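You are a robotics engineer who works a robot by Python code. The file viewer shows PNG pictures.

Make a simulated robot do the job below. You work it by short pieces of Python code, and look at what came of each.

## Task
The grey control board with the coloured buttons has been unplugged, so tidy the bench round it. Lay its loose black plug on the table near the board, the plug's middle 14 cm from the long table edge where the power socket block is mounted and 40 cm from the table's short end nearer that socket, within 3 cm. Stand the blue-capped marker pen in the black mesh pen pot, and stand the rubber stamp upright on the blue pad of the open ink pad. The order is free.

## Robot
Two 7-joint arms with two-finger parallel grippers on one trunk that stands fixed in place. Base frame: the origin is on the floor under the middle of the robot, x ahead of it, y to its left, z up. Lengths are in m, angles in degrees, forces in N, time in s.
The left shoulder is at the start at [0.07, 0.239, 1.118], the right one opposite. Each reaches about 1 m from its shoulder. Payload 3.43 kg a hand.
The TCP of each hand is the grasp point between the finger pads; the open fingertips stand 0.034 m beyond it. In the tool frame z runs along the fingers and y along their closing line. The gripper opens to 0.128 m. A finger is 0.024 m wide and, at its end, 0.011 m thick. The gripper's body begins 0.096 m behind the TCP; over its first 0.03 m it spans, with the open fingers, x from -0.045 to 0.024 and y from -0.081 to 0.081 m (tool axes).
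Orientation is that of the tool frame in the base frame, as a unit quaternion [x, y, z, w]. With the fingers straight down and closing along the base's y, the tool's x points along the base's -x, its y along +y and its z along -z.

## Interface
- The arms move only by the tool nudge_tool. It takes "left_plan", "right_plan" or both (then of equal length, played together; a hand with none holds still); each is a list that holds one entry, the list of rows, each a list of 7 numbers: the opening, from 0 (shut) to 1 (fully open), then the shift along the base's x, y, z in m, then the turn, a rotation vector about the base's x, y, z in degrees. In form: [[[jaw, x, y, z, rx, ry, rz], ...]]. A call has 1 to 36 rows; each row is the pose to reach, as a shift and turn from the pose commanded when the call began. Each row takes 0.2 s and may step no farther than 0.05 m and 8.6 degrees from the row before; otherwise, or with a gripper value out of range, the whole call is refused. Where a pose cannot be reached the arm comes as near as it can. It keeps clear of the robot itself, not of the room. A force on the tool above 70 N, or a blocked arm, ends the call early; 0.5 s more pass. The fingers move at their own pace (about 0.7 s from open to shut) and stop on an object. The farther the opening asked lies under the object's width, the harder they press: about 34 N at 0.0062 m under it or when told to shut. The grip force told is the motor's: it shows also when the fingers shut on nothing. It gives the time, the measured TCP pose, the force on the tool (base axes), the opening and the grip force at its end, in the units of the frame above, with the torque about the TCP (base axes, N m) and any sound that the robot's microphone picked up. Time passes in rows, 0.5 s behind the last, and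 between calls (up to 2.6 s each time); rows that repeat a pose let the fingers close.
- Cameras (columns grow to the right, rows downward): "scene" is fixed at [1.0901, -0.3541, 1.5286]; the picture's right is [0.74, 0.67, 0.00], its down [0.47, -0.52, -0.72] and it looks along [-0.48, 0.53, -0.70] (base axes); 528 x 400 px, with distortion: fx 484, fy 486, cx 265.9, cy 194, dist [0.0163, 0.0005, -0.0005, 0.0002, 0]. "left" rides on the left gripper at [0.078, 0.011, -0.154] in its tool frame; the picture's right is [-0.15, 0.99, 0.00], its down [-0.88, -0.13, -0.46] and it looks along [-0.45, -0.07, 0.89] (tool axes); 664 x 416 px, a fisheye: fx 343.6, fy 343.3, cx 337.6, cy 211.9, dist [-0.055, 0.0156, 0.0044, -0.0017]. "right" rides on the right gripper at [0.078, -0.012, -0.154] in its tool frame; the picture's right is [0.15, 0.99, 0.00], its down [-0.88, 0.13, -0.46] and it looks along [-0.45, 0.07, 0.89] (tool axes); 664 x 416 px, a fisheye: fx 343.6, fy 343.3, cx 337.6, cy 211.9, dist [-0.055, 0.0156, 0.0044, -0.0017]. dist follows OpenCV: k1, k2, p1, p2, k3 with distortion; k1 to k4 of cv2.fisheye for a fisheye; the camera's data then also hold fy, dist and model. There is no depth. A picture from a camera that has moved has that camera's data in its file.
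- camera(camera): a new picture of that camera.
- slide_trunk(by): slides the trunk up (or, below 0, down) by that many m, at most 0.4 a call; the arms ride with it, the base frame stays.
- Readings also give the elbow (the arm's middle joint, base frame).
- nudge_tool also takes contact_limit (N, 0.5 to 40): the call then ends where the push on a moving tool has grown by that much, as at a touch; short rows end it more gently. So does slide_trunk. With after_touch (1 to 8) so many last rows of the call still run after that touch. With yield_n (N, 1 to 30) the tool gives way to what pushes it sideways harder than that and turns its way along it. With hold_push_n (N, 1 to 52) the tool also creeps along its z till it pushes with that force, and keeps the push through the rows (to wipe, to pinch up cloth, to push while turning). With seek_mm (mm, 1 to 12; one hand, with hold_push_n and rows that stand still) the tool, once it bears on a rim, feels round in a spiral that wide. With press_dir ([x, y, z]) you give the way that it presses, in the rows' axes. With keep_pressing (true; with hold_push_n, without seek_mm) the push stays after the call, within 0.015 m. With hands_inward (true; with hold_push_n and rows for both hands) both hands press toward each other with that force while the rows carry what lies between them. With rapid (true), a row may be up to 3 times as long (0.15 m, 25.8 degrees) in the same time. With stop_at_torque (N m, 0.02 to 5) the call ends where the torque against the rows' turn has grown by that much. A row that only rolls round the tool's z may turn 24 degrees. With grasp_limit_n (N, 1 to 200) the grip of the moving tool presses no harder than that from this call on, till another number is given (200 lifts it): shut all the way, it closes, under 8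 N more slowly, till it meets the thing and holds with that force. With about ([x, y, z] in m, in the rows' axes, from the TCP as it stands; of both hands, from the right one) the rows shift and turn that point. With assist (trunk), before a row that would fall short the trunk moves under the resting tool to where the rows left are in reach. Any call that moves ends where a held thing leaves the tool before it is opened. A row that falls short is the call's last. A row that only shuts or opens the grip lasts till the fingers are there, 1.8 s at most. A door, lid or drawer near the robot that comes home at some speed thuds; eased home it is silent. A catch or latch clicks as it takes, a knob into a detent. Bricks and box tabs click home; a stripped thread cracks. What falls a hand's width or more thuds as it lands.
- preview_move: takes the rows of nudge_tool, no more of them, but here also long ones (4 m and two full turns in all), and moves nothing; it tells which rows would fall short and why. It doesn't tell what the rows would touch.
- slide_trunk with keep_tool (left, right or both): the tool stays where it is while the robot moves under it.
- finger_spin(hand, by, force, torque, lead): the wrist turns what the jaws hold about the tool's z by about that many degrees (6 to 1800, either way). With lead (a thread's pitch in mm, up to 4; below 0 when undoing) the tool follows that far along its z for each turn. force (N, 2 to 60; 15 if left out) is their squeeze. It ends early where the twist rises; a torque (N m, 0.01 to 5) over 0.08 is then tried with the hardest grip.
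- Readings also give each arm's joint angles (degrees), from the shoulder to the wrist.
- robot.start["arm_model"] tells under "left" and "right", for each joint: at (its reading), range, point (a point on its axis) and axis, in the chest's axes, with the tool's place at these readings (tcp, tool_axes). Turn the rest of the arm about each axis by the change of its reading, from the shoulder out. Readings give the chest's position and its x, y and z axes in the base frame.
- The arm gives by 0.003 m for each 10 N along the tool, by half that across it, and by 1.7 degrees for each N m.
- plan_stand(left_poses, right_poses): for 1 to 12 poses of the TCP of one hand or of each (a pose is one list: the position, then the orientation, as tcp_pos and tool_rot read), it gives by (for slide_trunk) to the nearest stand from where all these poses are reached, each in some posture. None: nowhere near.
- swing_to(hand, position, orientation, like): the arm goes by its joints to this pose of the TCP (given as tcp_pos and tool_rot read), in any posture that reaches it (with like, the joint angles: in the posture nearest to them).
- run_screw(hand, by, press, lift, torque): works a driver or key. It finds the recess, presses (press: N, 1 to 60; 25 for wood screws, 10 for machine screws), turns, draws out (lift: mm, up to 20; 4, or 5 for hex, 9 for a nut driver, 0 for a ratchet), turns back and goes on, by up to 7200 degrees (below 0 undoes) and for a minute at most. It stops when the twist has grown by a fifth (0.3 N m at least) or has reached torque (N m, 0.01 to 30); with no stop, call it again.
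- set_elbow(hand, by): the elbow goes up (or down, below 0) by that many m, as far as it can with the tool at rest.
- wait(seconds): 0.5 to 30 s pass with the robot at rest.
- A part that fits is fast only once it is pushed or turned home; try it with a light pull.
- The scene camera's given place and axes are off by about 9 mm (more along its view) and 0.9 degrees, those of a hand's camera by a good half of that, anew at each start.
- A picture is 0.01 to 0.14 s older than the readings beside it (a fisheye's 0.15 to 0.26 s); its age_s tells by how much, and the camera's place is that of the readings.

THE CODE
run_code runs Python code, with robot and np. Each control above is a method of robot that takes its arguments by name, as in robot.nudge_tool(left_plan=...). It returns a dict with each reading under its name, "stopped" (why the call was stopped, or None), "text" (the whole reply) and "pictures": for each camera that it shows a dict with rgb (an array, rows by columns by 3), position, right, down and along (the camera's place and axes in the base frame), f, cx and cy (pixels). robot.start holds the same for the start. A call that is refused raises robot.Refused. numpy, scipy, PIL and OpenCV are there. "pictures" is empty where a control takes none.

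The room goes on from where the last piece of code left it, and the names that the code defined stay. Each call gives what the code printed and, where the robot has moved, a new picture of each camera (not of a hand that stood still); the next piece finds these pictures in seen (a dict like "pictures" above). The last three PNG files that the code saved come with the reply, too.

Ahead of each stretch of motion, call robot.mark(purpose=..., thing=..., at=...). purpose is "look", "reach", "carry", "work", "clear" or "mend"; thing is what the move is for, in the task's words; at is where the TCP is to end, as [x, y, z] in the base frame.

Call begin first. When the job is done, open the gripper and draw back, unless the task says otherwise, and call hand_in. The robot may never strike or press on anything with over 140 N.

Request:
begin()

```text
The code runs in /workdir/runs/start0.
time_s: 0.0
left_tcp_pos: [0.5793, 0.3768, 1.0775]
left_tool_rot: [-0.001, 1.0, -0.001, -0.001]
left_contact_force: [1.0, 0.3, -0.2]
left_torque: [0.0, -0.03, 0.04]
left_grip_width: 0.1282
left_grasp_force: 0.1
left_joint angles: [98.2, 54.4, -70.3, 97.3, 98.7, -115.3, 45.7]
left_elbow: [0.3398, 0.5689, 1.1699]
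right_tcp_pos: [0.6713, -0.1915, 1.117]
right_tool_rot: [0.0, 1.0, 0.0, -0.001]
right_contact_force: [-0.5, -0.1, 0.4]
right_torque: [0.03, 0.0, -0.03]
right_grip_width: 0.1277
right_grasp_force: 0.1
right_joint angles: [101.9, 27.8, -71.7, 77.0, -84.6, 115.3, -127.9]
right_elbow: [0.4549, -0.4137, 1.2105]
trunk travel left (down, up): [-0.598, 0.342]
chest position: [0.0051, 0.001, 1.1183]
chest axes: [[1.0, 0.0, -0.0045], [0.0, 1.0, -0.0008], [0.0045, 0.0008, 1.0]]
at 0 s; pictures: scene, right, left
```

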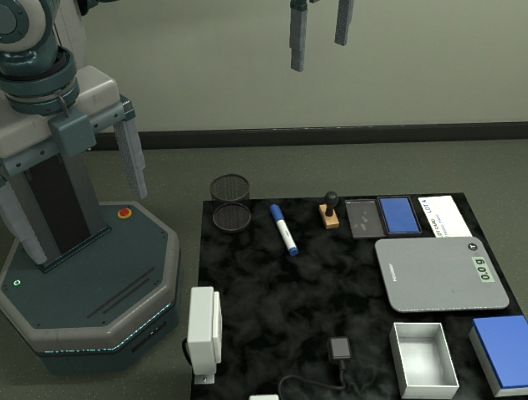

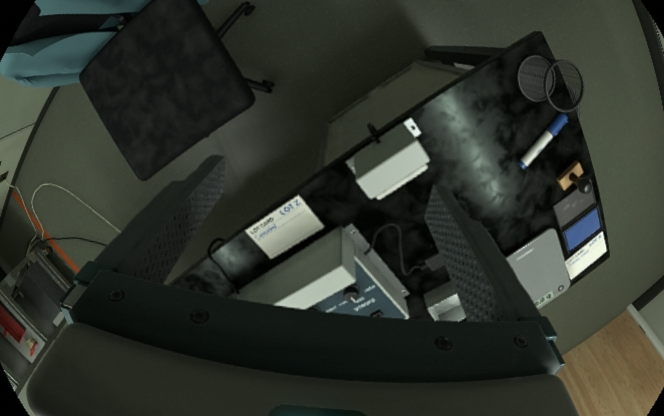

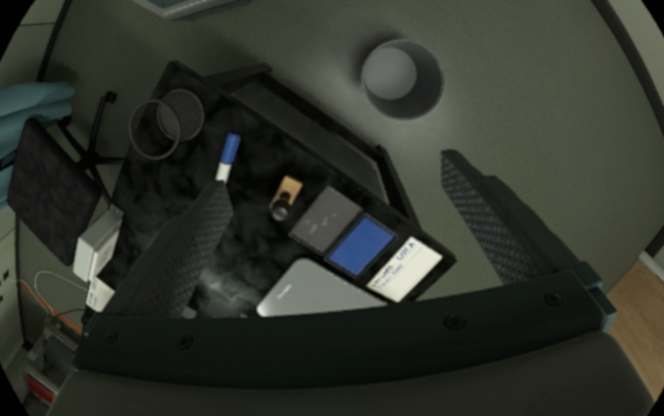

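```python
import cv2, pickle
from PIL import Image
print(robot.start.keys())
P0=robot.start['pictures']
for k,v in P0.items():
    print(k,{a:(b if a!='rgb' else b.shape) for a,b in v.items()})
    im=cv2.resize(v['rgb'],None,fx=3,fy=3,interpolation=cv2.INTER_CUBIC)
    im=(255*(im/255.)**0.7).astype(np.uint8)
    Image.fromarray(im).save(k+'0.png')
print(robot.start['arm_model'])
print(robot.start['text'])
```

```text
dict_keys(['stopped', 'text', 'time_s', 'left_tcp_pos', 'left_tool_rot', 'left_contact_force', 'left_torque', 'left_grip_width', 'left_grasp_force', 'left_joint angles', 'left_elbow', 'right_tcp_pos', 'right_tool_rot', 'right_contact_force', 'right_torque', 'right_grip_width', 'right_grasp_force', 'right_joint angles', 'right_elbow', 'trunk travel left (down, up)', 'chest position', 'chest axes', 'pictures', 'arm_model'])
scene {'position': array([ 1.0901, -0.3541,  1.5286]), 'right': array([0.7394, 0.6732, 0.    ]), 'down': array([ 0.4694, -0.5156, -0.7168]), 'along': array([-0.4826,  0.53  , -0.6973]), 'f': 484.0, 'cx': 265.9, 'cy': 194.0, 'fy': 486.0, 'dist': array([ 0.0163,  0.0005, -0.0005,  0.0002,  0.    ]), 'model': 'radial', 'age_s': 0.033, 'rgb': (400, 528, 3)}
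right {'position': array([ 0.5935, -0.2027,  1.2709]), 'right': array([-1.472e-01,  9.891e-01,  1.000e-04]), 'down': array([0.8807, 0.131 , 0.4552]), 'along': array([ 0.4503,  0.067 , -0.8904]), 'f': 343.6, 'cx': 337.6, 'cy': 211.9, 'fy': 343.3, 'dist': array([-0.055 ,  0.0156,  0.0044, -0.0017]), 'model': 'fisheye', 'age_s': 0.211, 'rgb': (416, 664, 3)}
left {'position': array([0.5029, 0.3891, 1.2306]), 'right': array([0.1466, 0.9892, 0.    ]), 'down': array([ 0.8811, -0.1306,  0.4545]), 'along': array([ 0.4496, -0.0666, -0.8907]), 'f': 343.6, 'cx': 337.6, 'cy': 211.9, 'fy': 343.3, 'dist': array([-0.055 ,  0.0156,  0.0044, -0.0017]), 'model': 'fisheye', 'age_s': 0.202, 'rgb': (416, 664, 3)}
{'left': {'at': [98.21, 54.43, -70.3, 97.33, 98.71, -115.25, 45.69], 'range': [[-66.0, 170.0], [-23.0, 147.0], [-147.0, 147.0], [2.0, 144.0], [-164.0, 164.0], [-115.0, 115.0], [-172.0, 172.0]], 'point': [[0.065, 0.1624, 0.0008], [0.065, 0.2386, 0.0008], [0.139, 0.3431, 0.0119], [0.3346, 0.5691, 0.0523], [0.4239, 0.5235, 0.1034], [0.5678, 0.3753, 0.2021], [0.5682, 0.3754, 0.1471]], 'axis': [[0.0, -1.0, -0.0008], [-0.1472, -0.0008, 0.9891], [-0.5753, -0.8134, -0.0863], [0.4099, -0.1954, -0.891], [-0.6286, 0.6472, -0.4311], [-0.7154, -0.6987, -0.0058], [-0.0076, -0.0005, 1.0]], 'slides': [False, False, False, False, False, False, False], 'tcp': [0.5696, 0.3754, -0.0339], 'tool_axes': [[-1.0, -0.0003, -0.0076], [-0.0003, 1.0, 0.0005], [0.0076, 0.0005, -1.0]]}, 'right': {'at': [101.91, 27.77, -71.73, 76.98, -84.58, 115.29, -127.87], 'range': [[-66.0, 170.0], [-23.0, 147.0], [-147.0, 147.0], [2.0, 144.0], [-164.0, 164.0], [-115.0, 115.0], [-172.0, 172.0]], 'point': [[0.065, -0.1642, 0.0005], [0.065, -0.2403, 0.0005], [0.1762, -0.3002, 0.0244], [0.4475, -0.4126, 0.0932], [0.5318, -0.3567, 0.1427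], [0.6581, -0.1935, 0.2416], [0.6586, -0.1934, 0.1866]], 'axis': [[0.0, -1.0, -0.0008], [0.2106, 0.0008, -0.9776], [0.865, -0.4661, 0.186], [-0.3428, -0.278, 0.8973], [0.552, 0.7133, 0.4319], [-0.7891, 0.6142, -0.0058], [0.0078, 0.0006, -1.0]], 'slides': [False, False, False, False, False, False, False], 'tcp': [0.66, -0.1933, 0.0056], 'tool_axes': [[-1.0, 0.0004, -0.0078], [0.0004, 1.0, 0.0006], [0.0078, 0.0006, -1.0]]}}
time_s: 0.0
left_tcp_pos: [0.5793, 0.3768, 1.0775]
left_tool_rot: [-0.001, 1.0, -0.001, -0.001]
left_contact_force: [1.0, 0.3, -0.2]
left_torque: [0.0, -0.03, 0.04]
left_grip_width: 0.1282
left_grasp_force: 0.1
left_joint angles: [98.2, 54.4, -70.3, 97.3, 98.7, -115.3, 45.7]
left_elbow: [0.3398, 0.5689, 1.1699]
right_tcp_pos: [0.6713, -0.1915, 1.117]
right_tool_rot: [0.0, 1.0, 0.0, -0.001]
right_contact_force: [-0.5, -0.1, 0.4]
right_torque: [0.03, 0.0, -0.03]
right_grip_width: 0.1277
right_grasp_force: 0.1
right_joint angles: [101.9, 27.8, -71.7, 77.0, -84.6, 115.3, -127.9]
right_elbow: [0.4549, -0.4137, 1.2105]
trunk travel left (down, up): [-0.598, 0.342]
chest position: [0.0051, 0.001, 1.1183]
chest axes: [[1.0, 0.0, -0.0045], [0.0, 1.0, -0.0008], [0.0045, 0.0008, 1.0]]
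at 0 s; pictures: scene0.png, right0.png, left0.png
```

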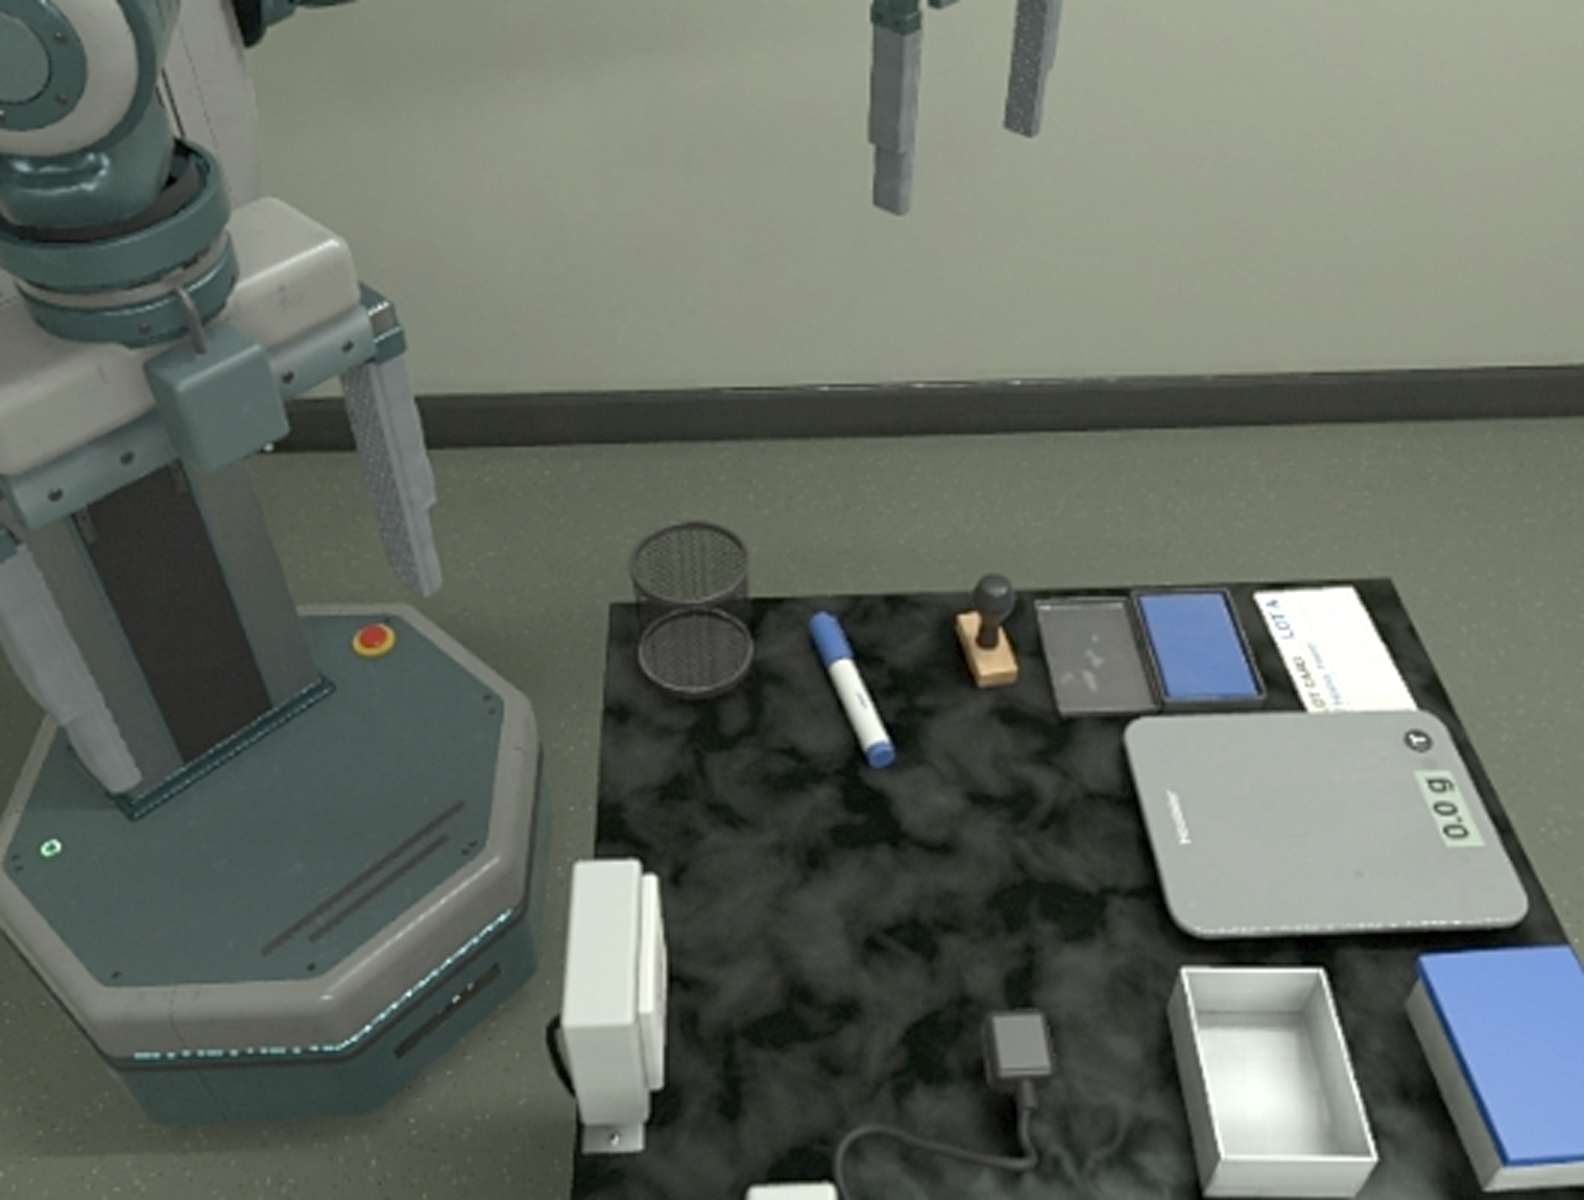

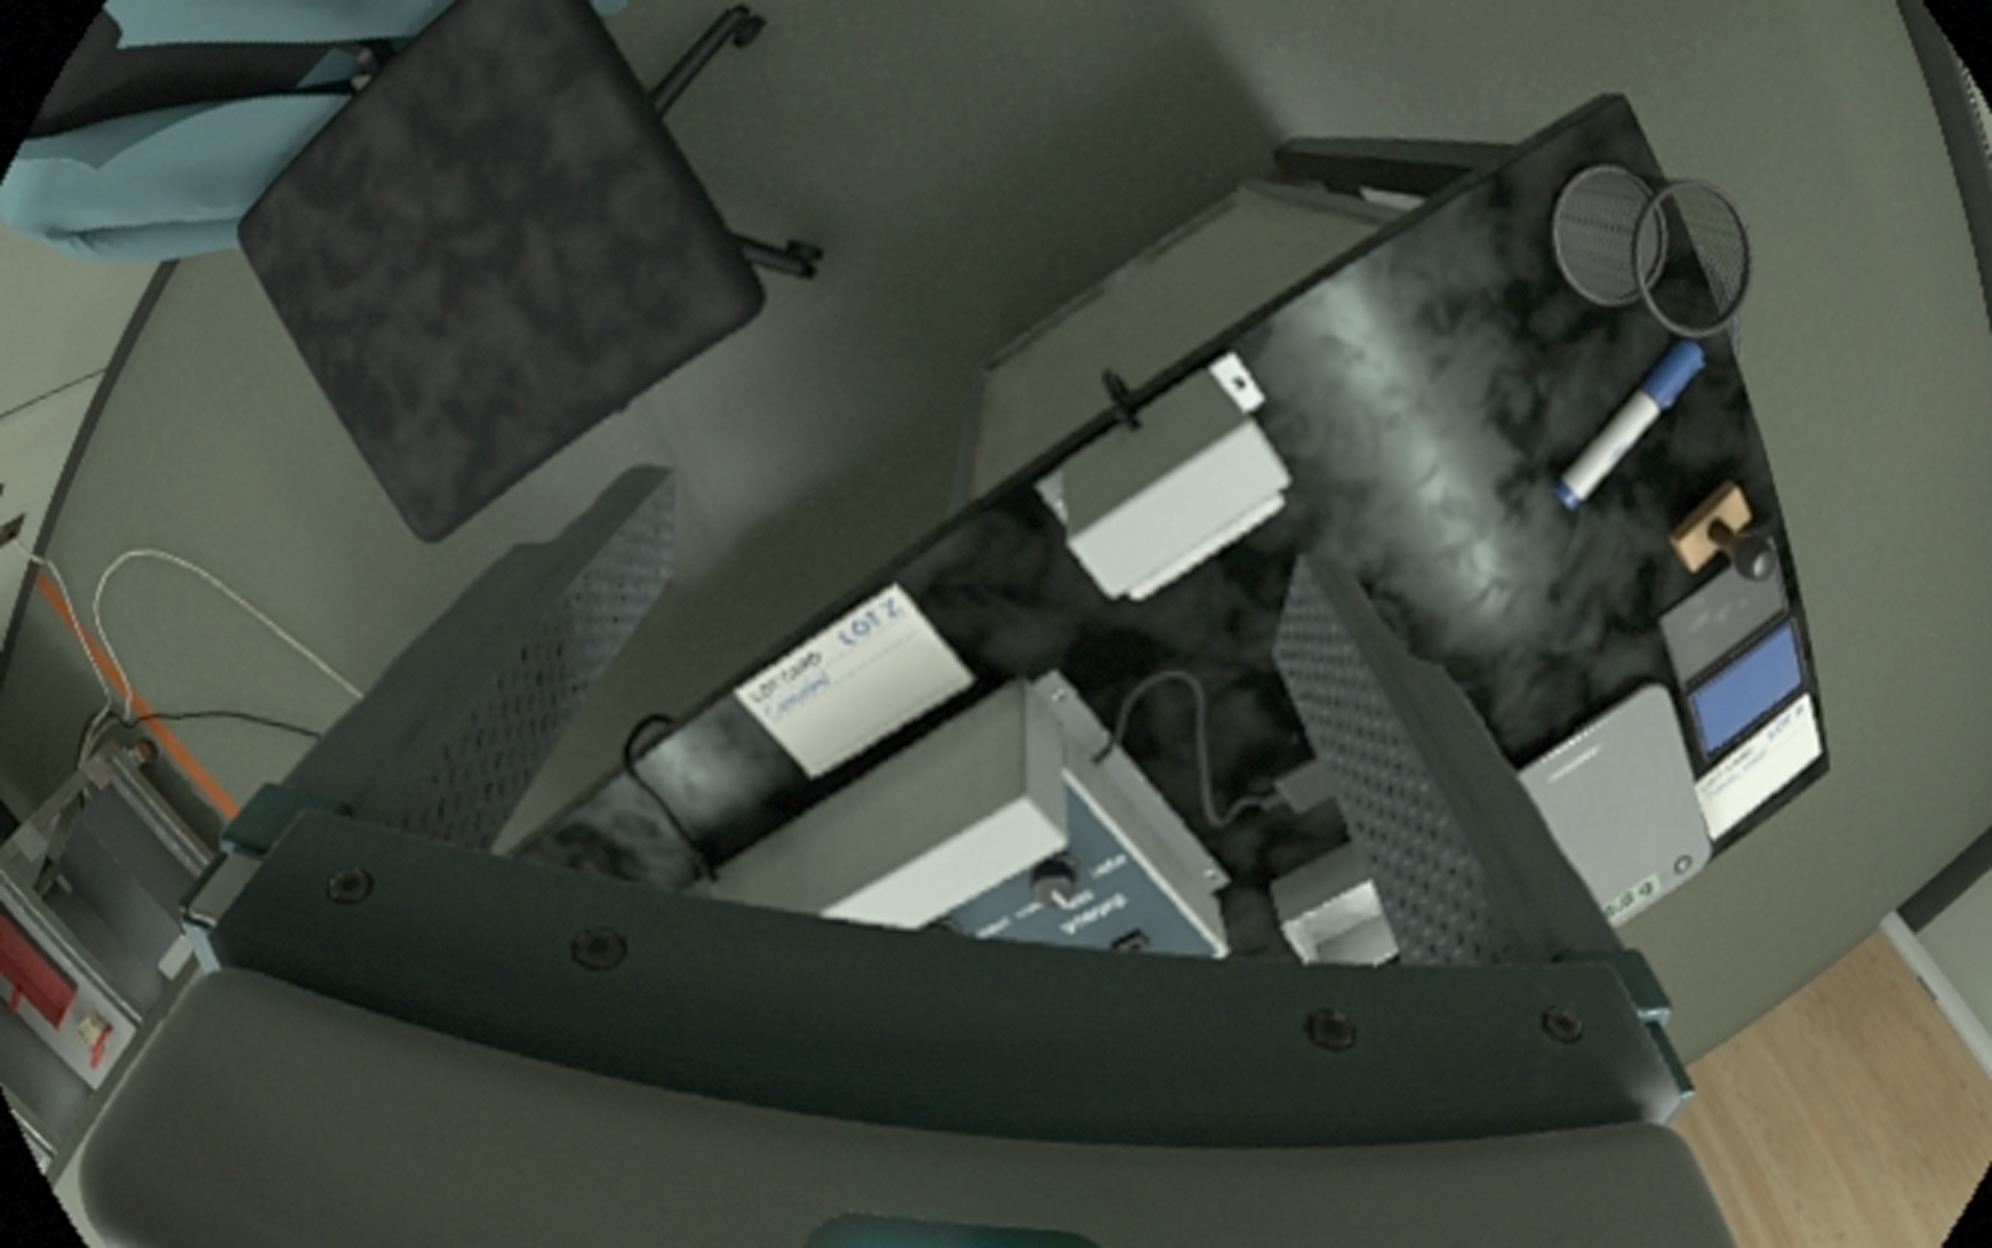

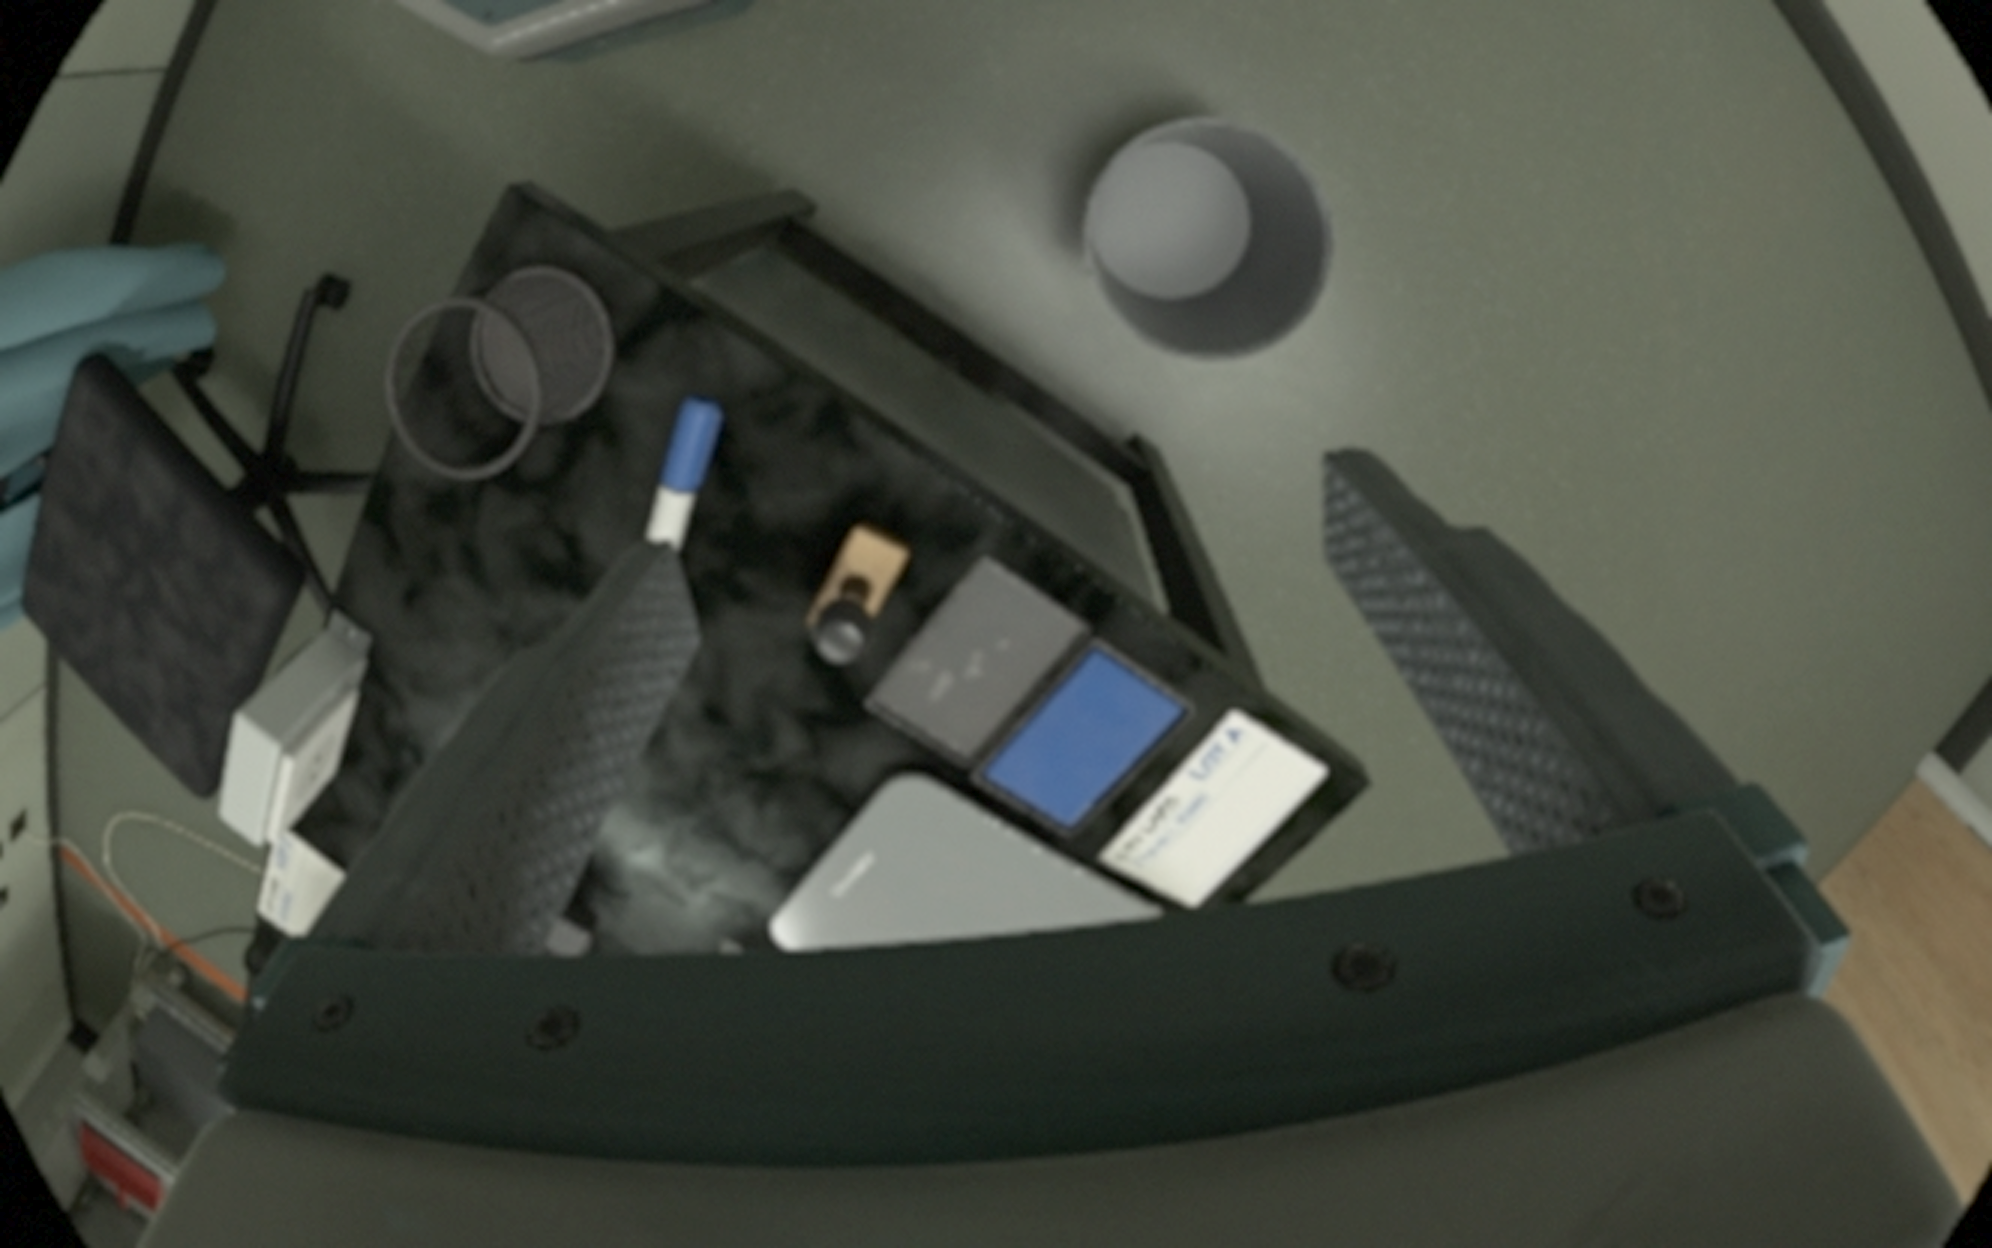

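```python
from scipy.spatial.transform import Rotation as Rot
from scipy.optimize import least_squares
np.set_printoptions(precision=4,suppress=True,linewidth=150)
def Kof(c): return np.array([[c['f'],0,c['cx']],[0,c['fy'],c['cy']],[0,0,1.]])
def Rof(c):
    R=np.array([c['right'],c['down'],c['along']]).T
    u,s,vt=np.linalg.svd(R); return u@vt
def ray(c,uv):
    p=np.array(uv,float).reshape(1,1,2)
    if c['model']=='fisheye': n=cv2.fisheye.undistortPoints(p,Kof(c),np.array(c['dist']))
    else: n=cv2.undistortPoints(p,Kof(c),np.array(c['dist']))
    d=Rof(c)@np.array([n[0,0,0],n[0,0,1],1.]); return np.array(c['position']),d/np.linalg.norm(d)
def proj(c,X):
    X=np.array(X,float).reshape(-1,3); Y=(X-c['position'])@Rof(c)
    if c['model']=='fisheye':
        r=np.hypot(Y[:,0],Y[:,1]); th=np.arctan2(r,Y[:,2]); k=c['dist']
        td=th*(1+k[0]*th**2+k[1]*th**4+k[2]*th**6+k[3]*th**8); s=td/np.maximum(r,1e-9)
        return np.stack([c['f']*Y[:,0]*s+c['cx'],c['fy']*Y[:,1]*s+c['cy']],1)
    x=Y[:,0]/Y[:,2];y=Y[:,1]/Y[:,2];k=c['dist'];r2=x*x+y*y
    g=1+k[0]*r2+k[1]*r2**2+k[4]*r2**3
    xd=x*g+2*k[2]*x*y+k[3]*(r2+2*x*x); yd=y*g+k[2]*(r2+2*y*y)+2*k[3]*x*y
    return np.stack([c['f']*xd+c['cx'],c['fy']*yd+c['cy']],1)
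def onz(c,uv,z):
    o,d=ray(c,uv); return o+d*(z-o[2])/d[2]
def tri(obs):
    A=np.zeros((3,3));b=np.zeros(3)
    for c,uv in obs:
        o,d=ray(c,uv);M=np.eye(3)-np.outer(d,d);A+=M;b+=M@o
    X=np.linalg.solve(A,b)
    return X,[np.round(proj(c,X)[0]-uv,1) for c,uv in obs]
def d3(U,V): return np.array([(U+.5)/3-.5,(V+.5)/3-.5])
def crop(c,x0,y0,x1,y1,s,name,g=0.7,pts=None,step=10):
    im=c['rgb'][y0:y1,x0:x1]
    im=cv2.resize(im,None,fx=s,fy=s,interpolation=cv2.INTER_CUBIC)
    im=np.ascontiguousarray((255*(im/255.)**g).astype(np.uint8))
    for x in range((x0//step+1)*step,x1,step):
        X=int((x-x0+.5)*s); cv2.line(im,(X,0),(X,8),(255,255,0),1); cv2.putText(im,str(x),(X-12,20),0,0.38,(255,255,0),1)
    for y in range((y0//step+1)*step,y1,step):
        Y=int((y-y0+.5)*s); cv2.line(im,(0,Y),(8,Y),(255,255,0),1); cv2.putText(im,str(y),(10,Y+4),0,0.38,(255,255,0),1)
    if pts is not None:
        for u,v in proj(c,pts):
            cv2.circle(im,(int((u-x0+.5)*s),int((v-y0+.5)*s)),2,(255,0,0),-1)
    Image.fromarray(im).save(name)
S0,R0,L0=P0['scene'],P0['right'],P0['left']
pts={
'corner1':[(S0,d3(610,603)),(R0,d3(1622,96)),(L0,d3(512,186))],
'corner2':[(S0,d3(1390,578)),(R0,d3(1830,768)),(L0,d3(1368,783))],
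'pad1':[(S0,d3(1139,595)),(R0,d3(1790,624)),(L0,d3(1096,649))],
'pad2':[(S0,d3(1222,594)),(R0,d3(1803,677)),(L0,d3(1184,708))],
'pad3':[(S0,d3(1259,696)),(R0,d3(1708,755)),(L0,d3(1066,826))],
'pad4':[(S0,d3(1168,698)),(R0,d3(1689,699)),(L0,d3(984,772))],
'knob':[(S0,d3(994,595)),(R0,d3(1755,559)),(L0,d3(840,637))],
'potTop':[(S0,d3(690,563)),(R0,d3(1692,258)),(L0,d3(463,387))],
'potBot':[(S0,d3(696,650)),(R0,d3(1610,236)),(L0,d3(541,345))],
'capEnd':[(S0,d3(820,617)),(R0,d3(1695,348)),(L0,d3(702,404))],
'capJ':[(S0,d3(839,660)),(R0,d3(1655,398)),(L0,d3(678,490))],
'penEnd':[(S0,d3(881,757)),(R0,d3(1564,499))],
}
for k,v in pts.items(): print(k,*tri(v))
crop(S0,195,165,355,270,10,'a.png');crop(R0,500,20,620,210,7,'b.png');crop(L0,115,50,315,230,7,'c.png')
```

```text
corner1 [0.4596 0.1328 0.7376] [array([2.8, 2. ]), array([ 1.7, -3.8]), array([-1.9,  1.4])]
corner2 [0.883  0.5525 0.741 ] [array([-0.6,  1.6]), array([ 1.1, -0.1]), array([0.3, 0.8])]
pad1 [0.7579 0.3936 0.7556] [array([0.5, 1.6]), array([ 1.7, -1.2]), array([-0.7,  1.1])]
pad2 [0.8008 0.4386 0.7535] [array([-0.2,  1.2]), array([1.1, 0.1]), array([-0.2,  0.1])]
pad3 [0.8734 0.3652 0.7546] [array([-0.2,  1.3]), array([ 1.1, -1.1]), array([0.2, 1.6])]
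pad4 [0.8292 0.322  0.7526] [array([0.9, 2. ]), array([ 2.2, -1.8]), array([-1. ,  1.6])]
knob [0.7055 0.2754 0.8075] [array([0.9, 1.6]), array([ 1.9, -1.2]), array([-1.2,  0.6])]
potTop [0.5484 0.1355 0.8341] [array([2.1, 2.3]), array([ 2.5, -3.8]), array([-1.6,  2.1])]
potBot [0.548  0.1357 0.748 ] [array([2. , 1.6]), array([ 1.7, -3.5]), array([-1.2,  2. ])]
capEnd [0.5958 0.2177 0.7526] [array([1.6, 1.8]), array([ 2.1, -2.3]), array([-1.6,  1.1])]
capJ [0.6356 0.1942 0.7546] [array([1.8, 1.5]), array([ 1.7, -1.8]), array([-1.9,  0.3])]
penEnd [0.7139 0.1409 0.7626] [array([-0.2,  0.3]), array([0.3, 0.1])]
at 0 s; pictures: a.png, b.png, c.png
```

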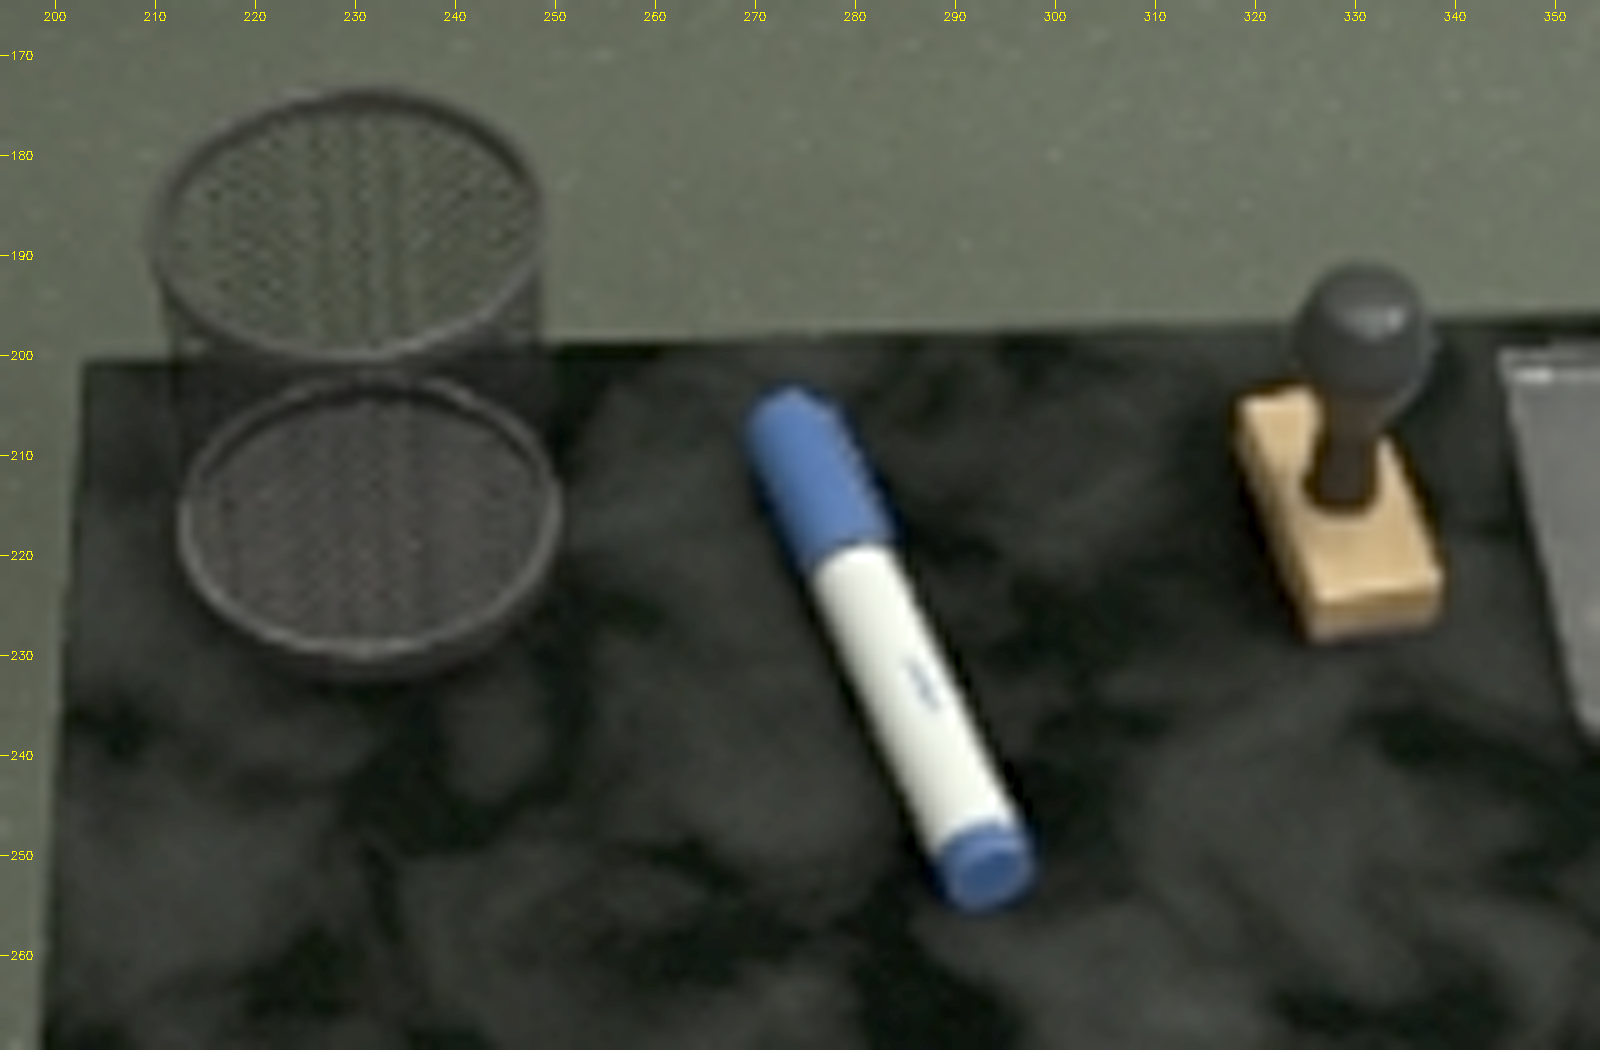

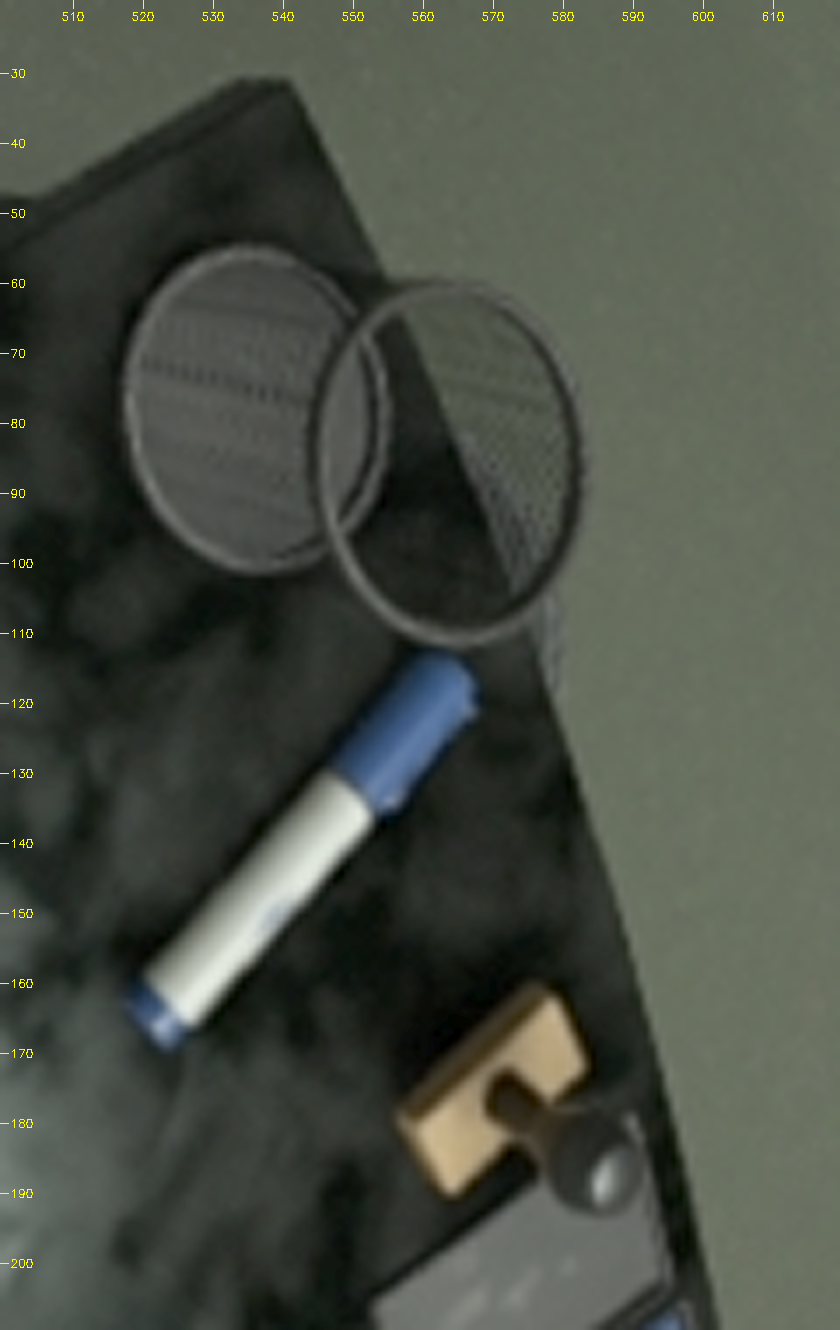

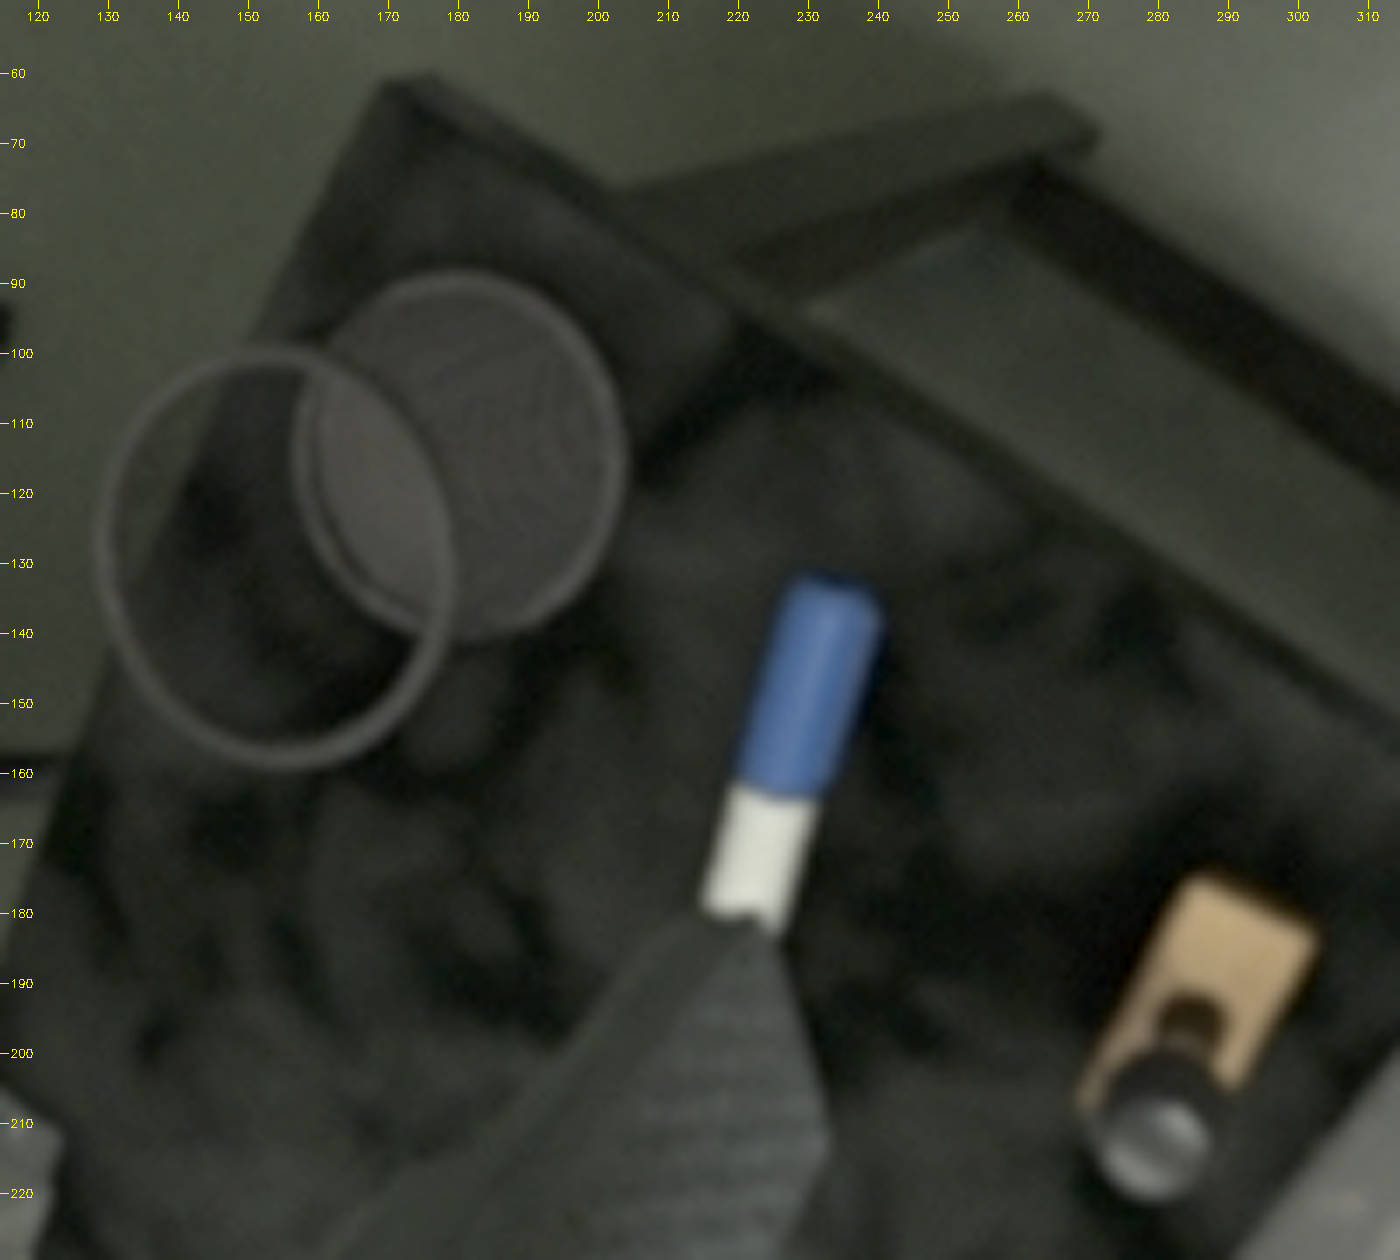

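```python
def tips(r,h):
    p=np.array(r[h+'_tcp_pos']);R=Rot.from_quat(r[h+'_tool_rot']);w=r[h+'_grip_width']/2
    return np.array([p+R.apply([x,s*y,0.034]) for s in(-1,1) for y in (w,w+0.011) for x in(-.012,.012)])
st=robot.start
tl,tr=tips(st,'left'),tips(st,'right')
print(proj(S0,tl),proj(S0,tr),proj(L0,tl),proj(R0,tr),sep='\n')
crop(S0,270,20,370,90,8,'t1.png',pts=tl);crop(S0,0,170,160,280,5,'t2.png',pts=tr)
crop(L0,190,130,490,230,5,'t3.png',pts=tl);crop(R0,180,130,480,230,5,'t4.png',pts=tr)
W=Image.new('RGB',(1600,1560));W.paste(Image.open('t1.png'),(0,0));W.paste(Image.open('t2.png'),(800,0));W.paste(Image.open('t3.png'),(0,560));W.paste(Image.open('t4.png'),(0,1060));W.save('a.png')
crop(S0,170,275,400,400,7,'b.png',g=.55);crop(R0,320,190,480,330,9,'c.png',g=.55)
```

```text
[[307.556   73.7791]
 [297.9183  69.4287]
 [303.9506  76.0044]
 [294.2976  71.5993]
 [346.5065  49.7224]
 [337.0654  45.9416]
 [349.6065  47.8065]
 [340.1835  44.0694]]
[[ 62.568  261.4894]
 [ 51.5443 250.4868]
 [ 53.8738 267.2108]
 [ 42.9079 255.9762]
 [151.2863 203.0396]
 [139.8756 194.2667]
 [158.0192 198.5989]
 [146.5941 189.985 ]]
[[239.0611 216.5104]
 [228.952  182.0898]
 [223.6581 218.712 ]
 [213.1155 184.9287]
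 [442.0223 188.8769]
 [440.7537 151.8758]
 [458.5416 186.7404]
 [457.9873 150.0467]]
[[231.9662 190.21  ]
 [233.07   153.5043]
 [215.5662 188.1149]
 [215.9617 151.7137]
 [433.1536 217.0811]
 [443.0847 182.8311]
 [448.5646 219.2284]
 [458.9421 185.6009]]
at 0 s; pictures: a.png, b.png, c.png
```

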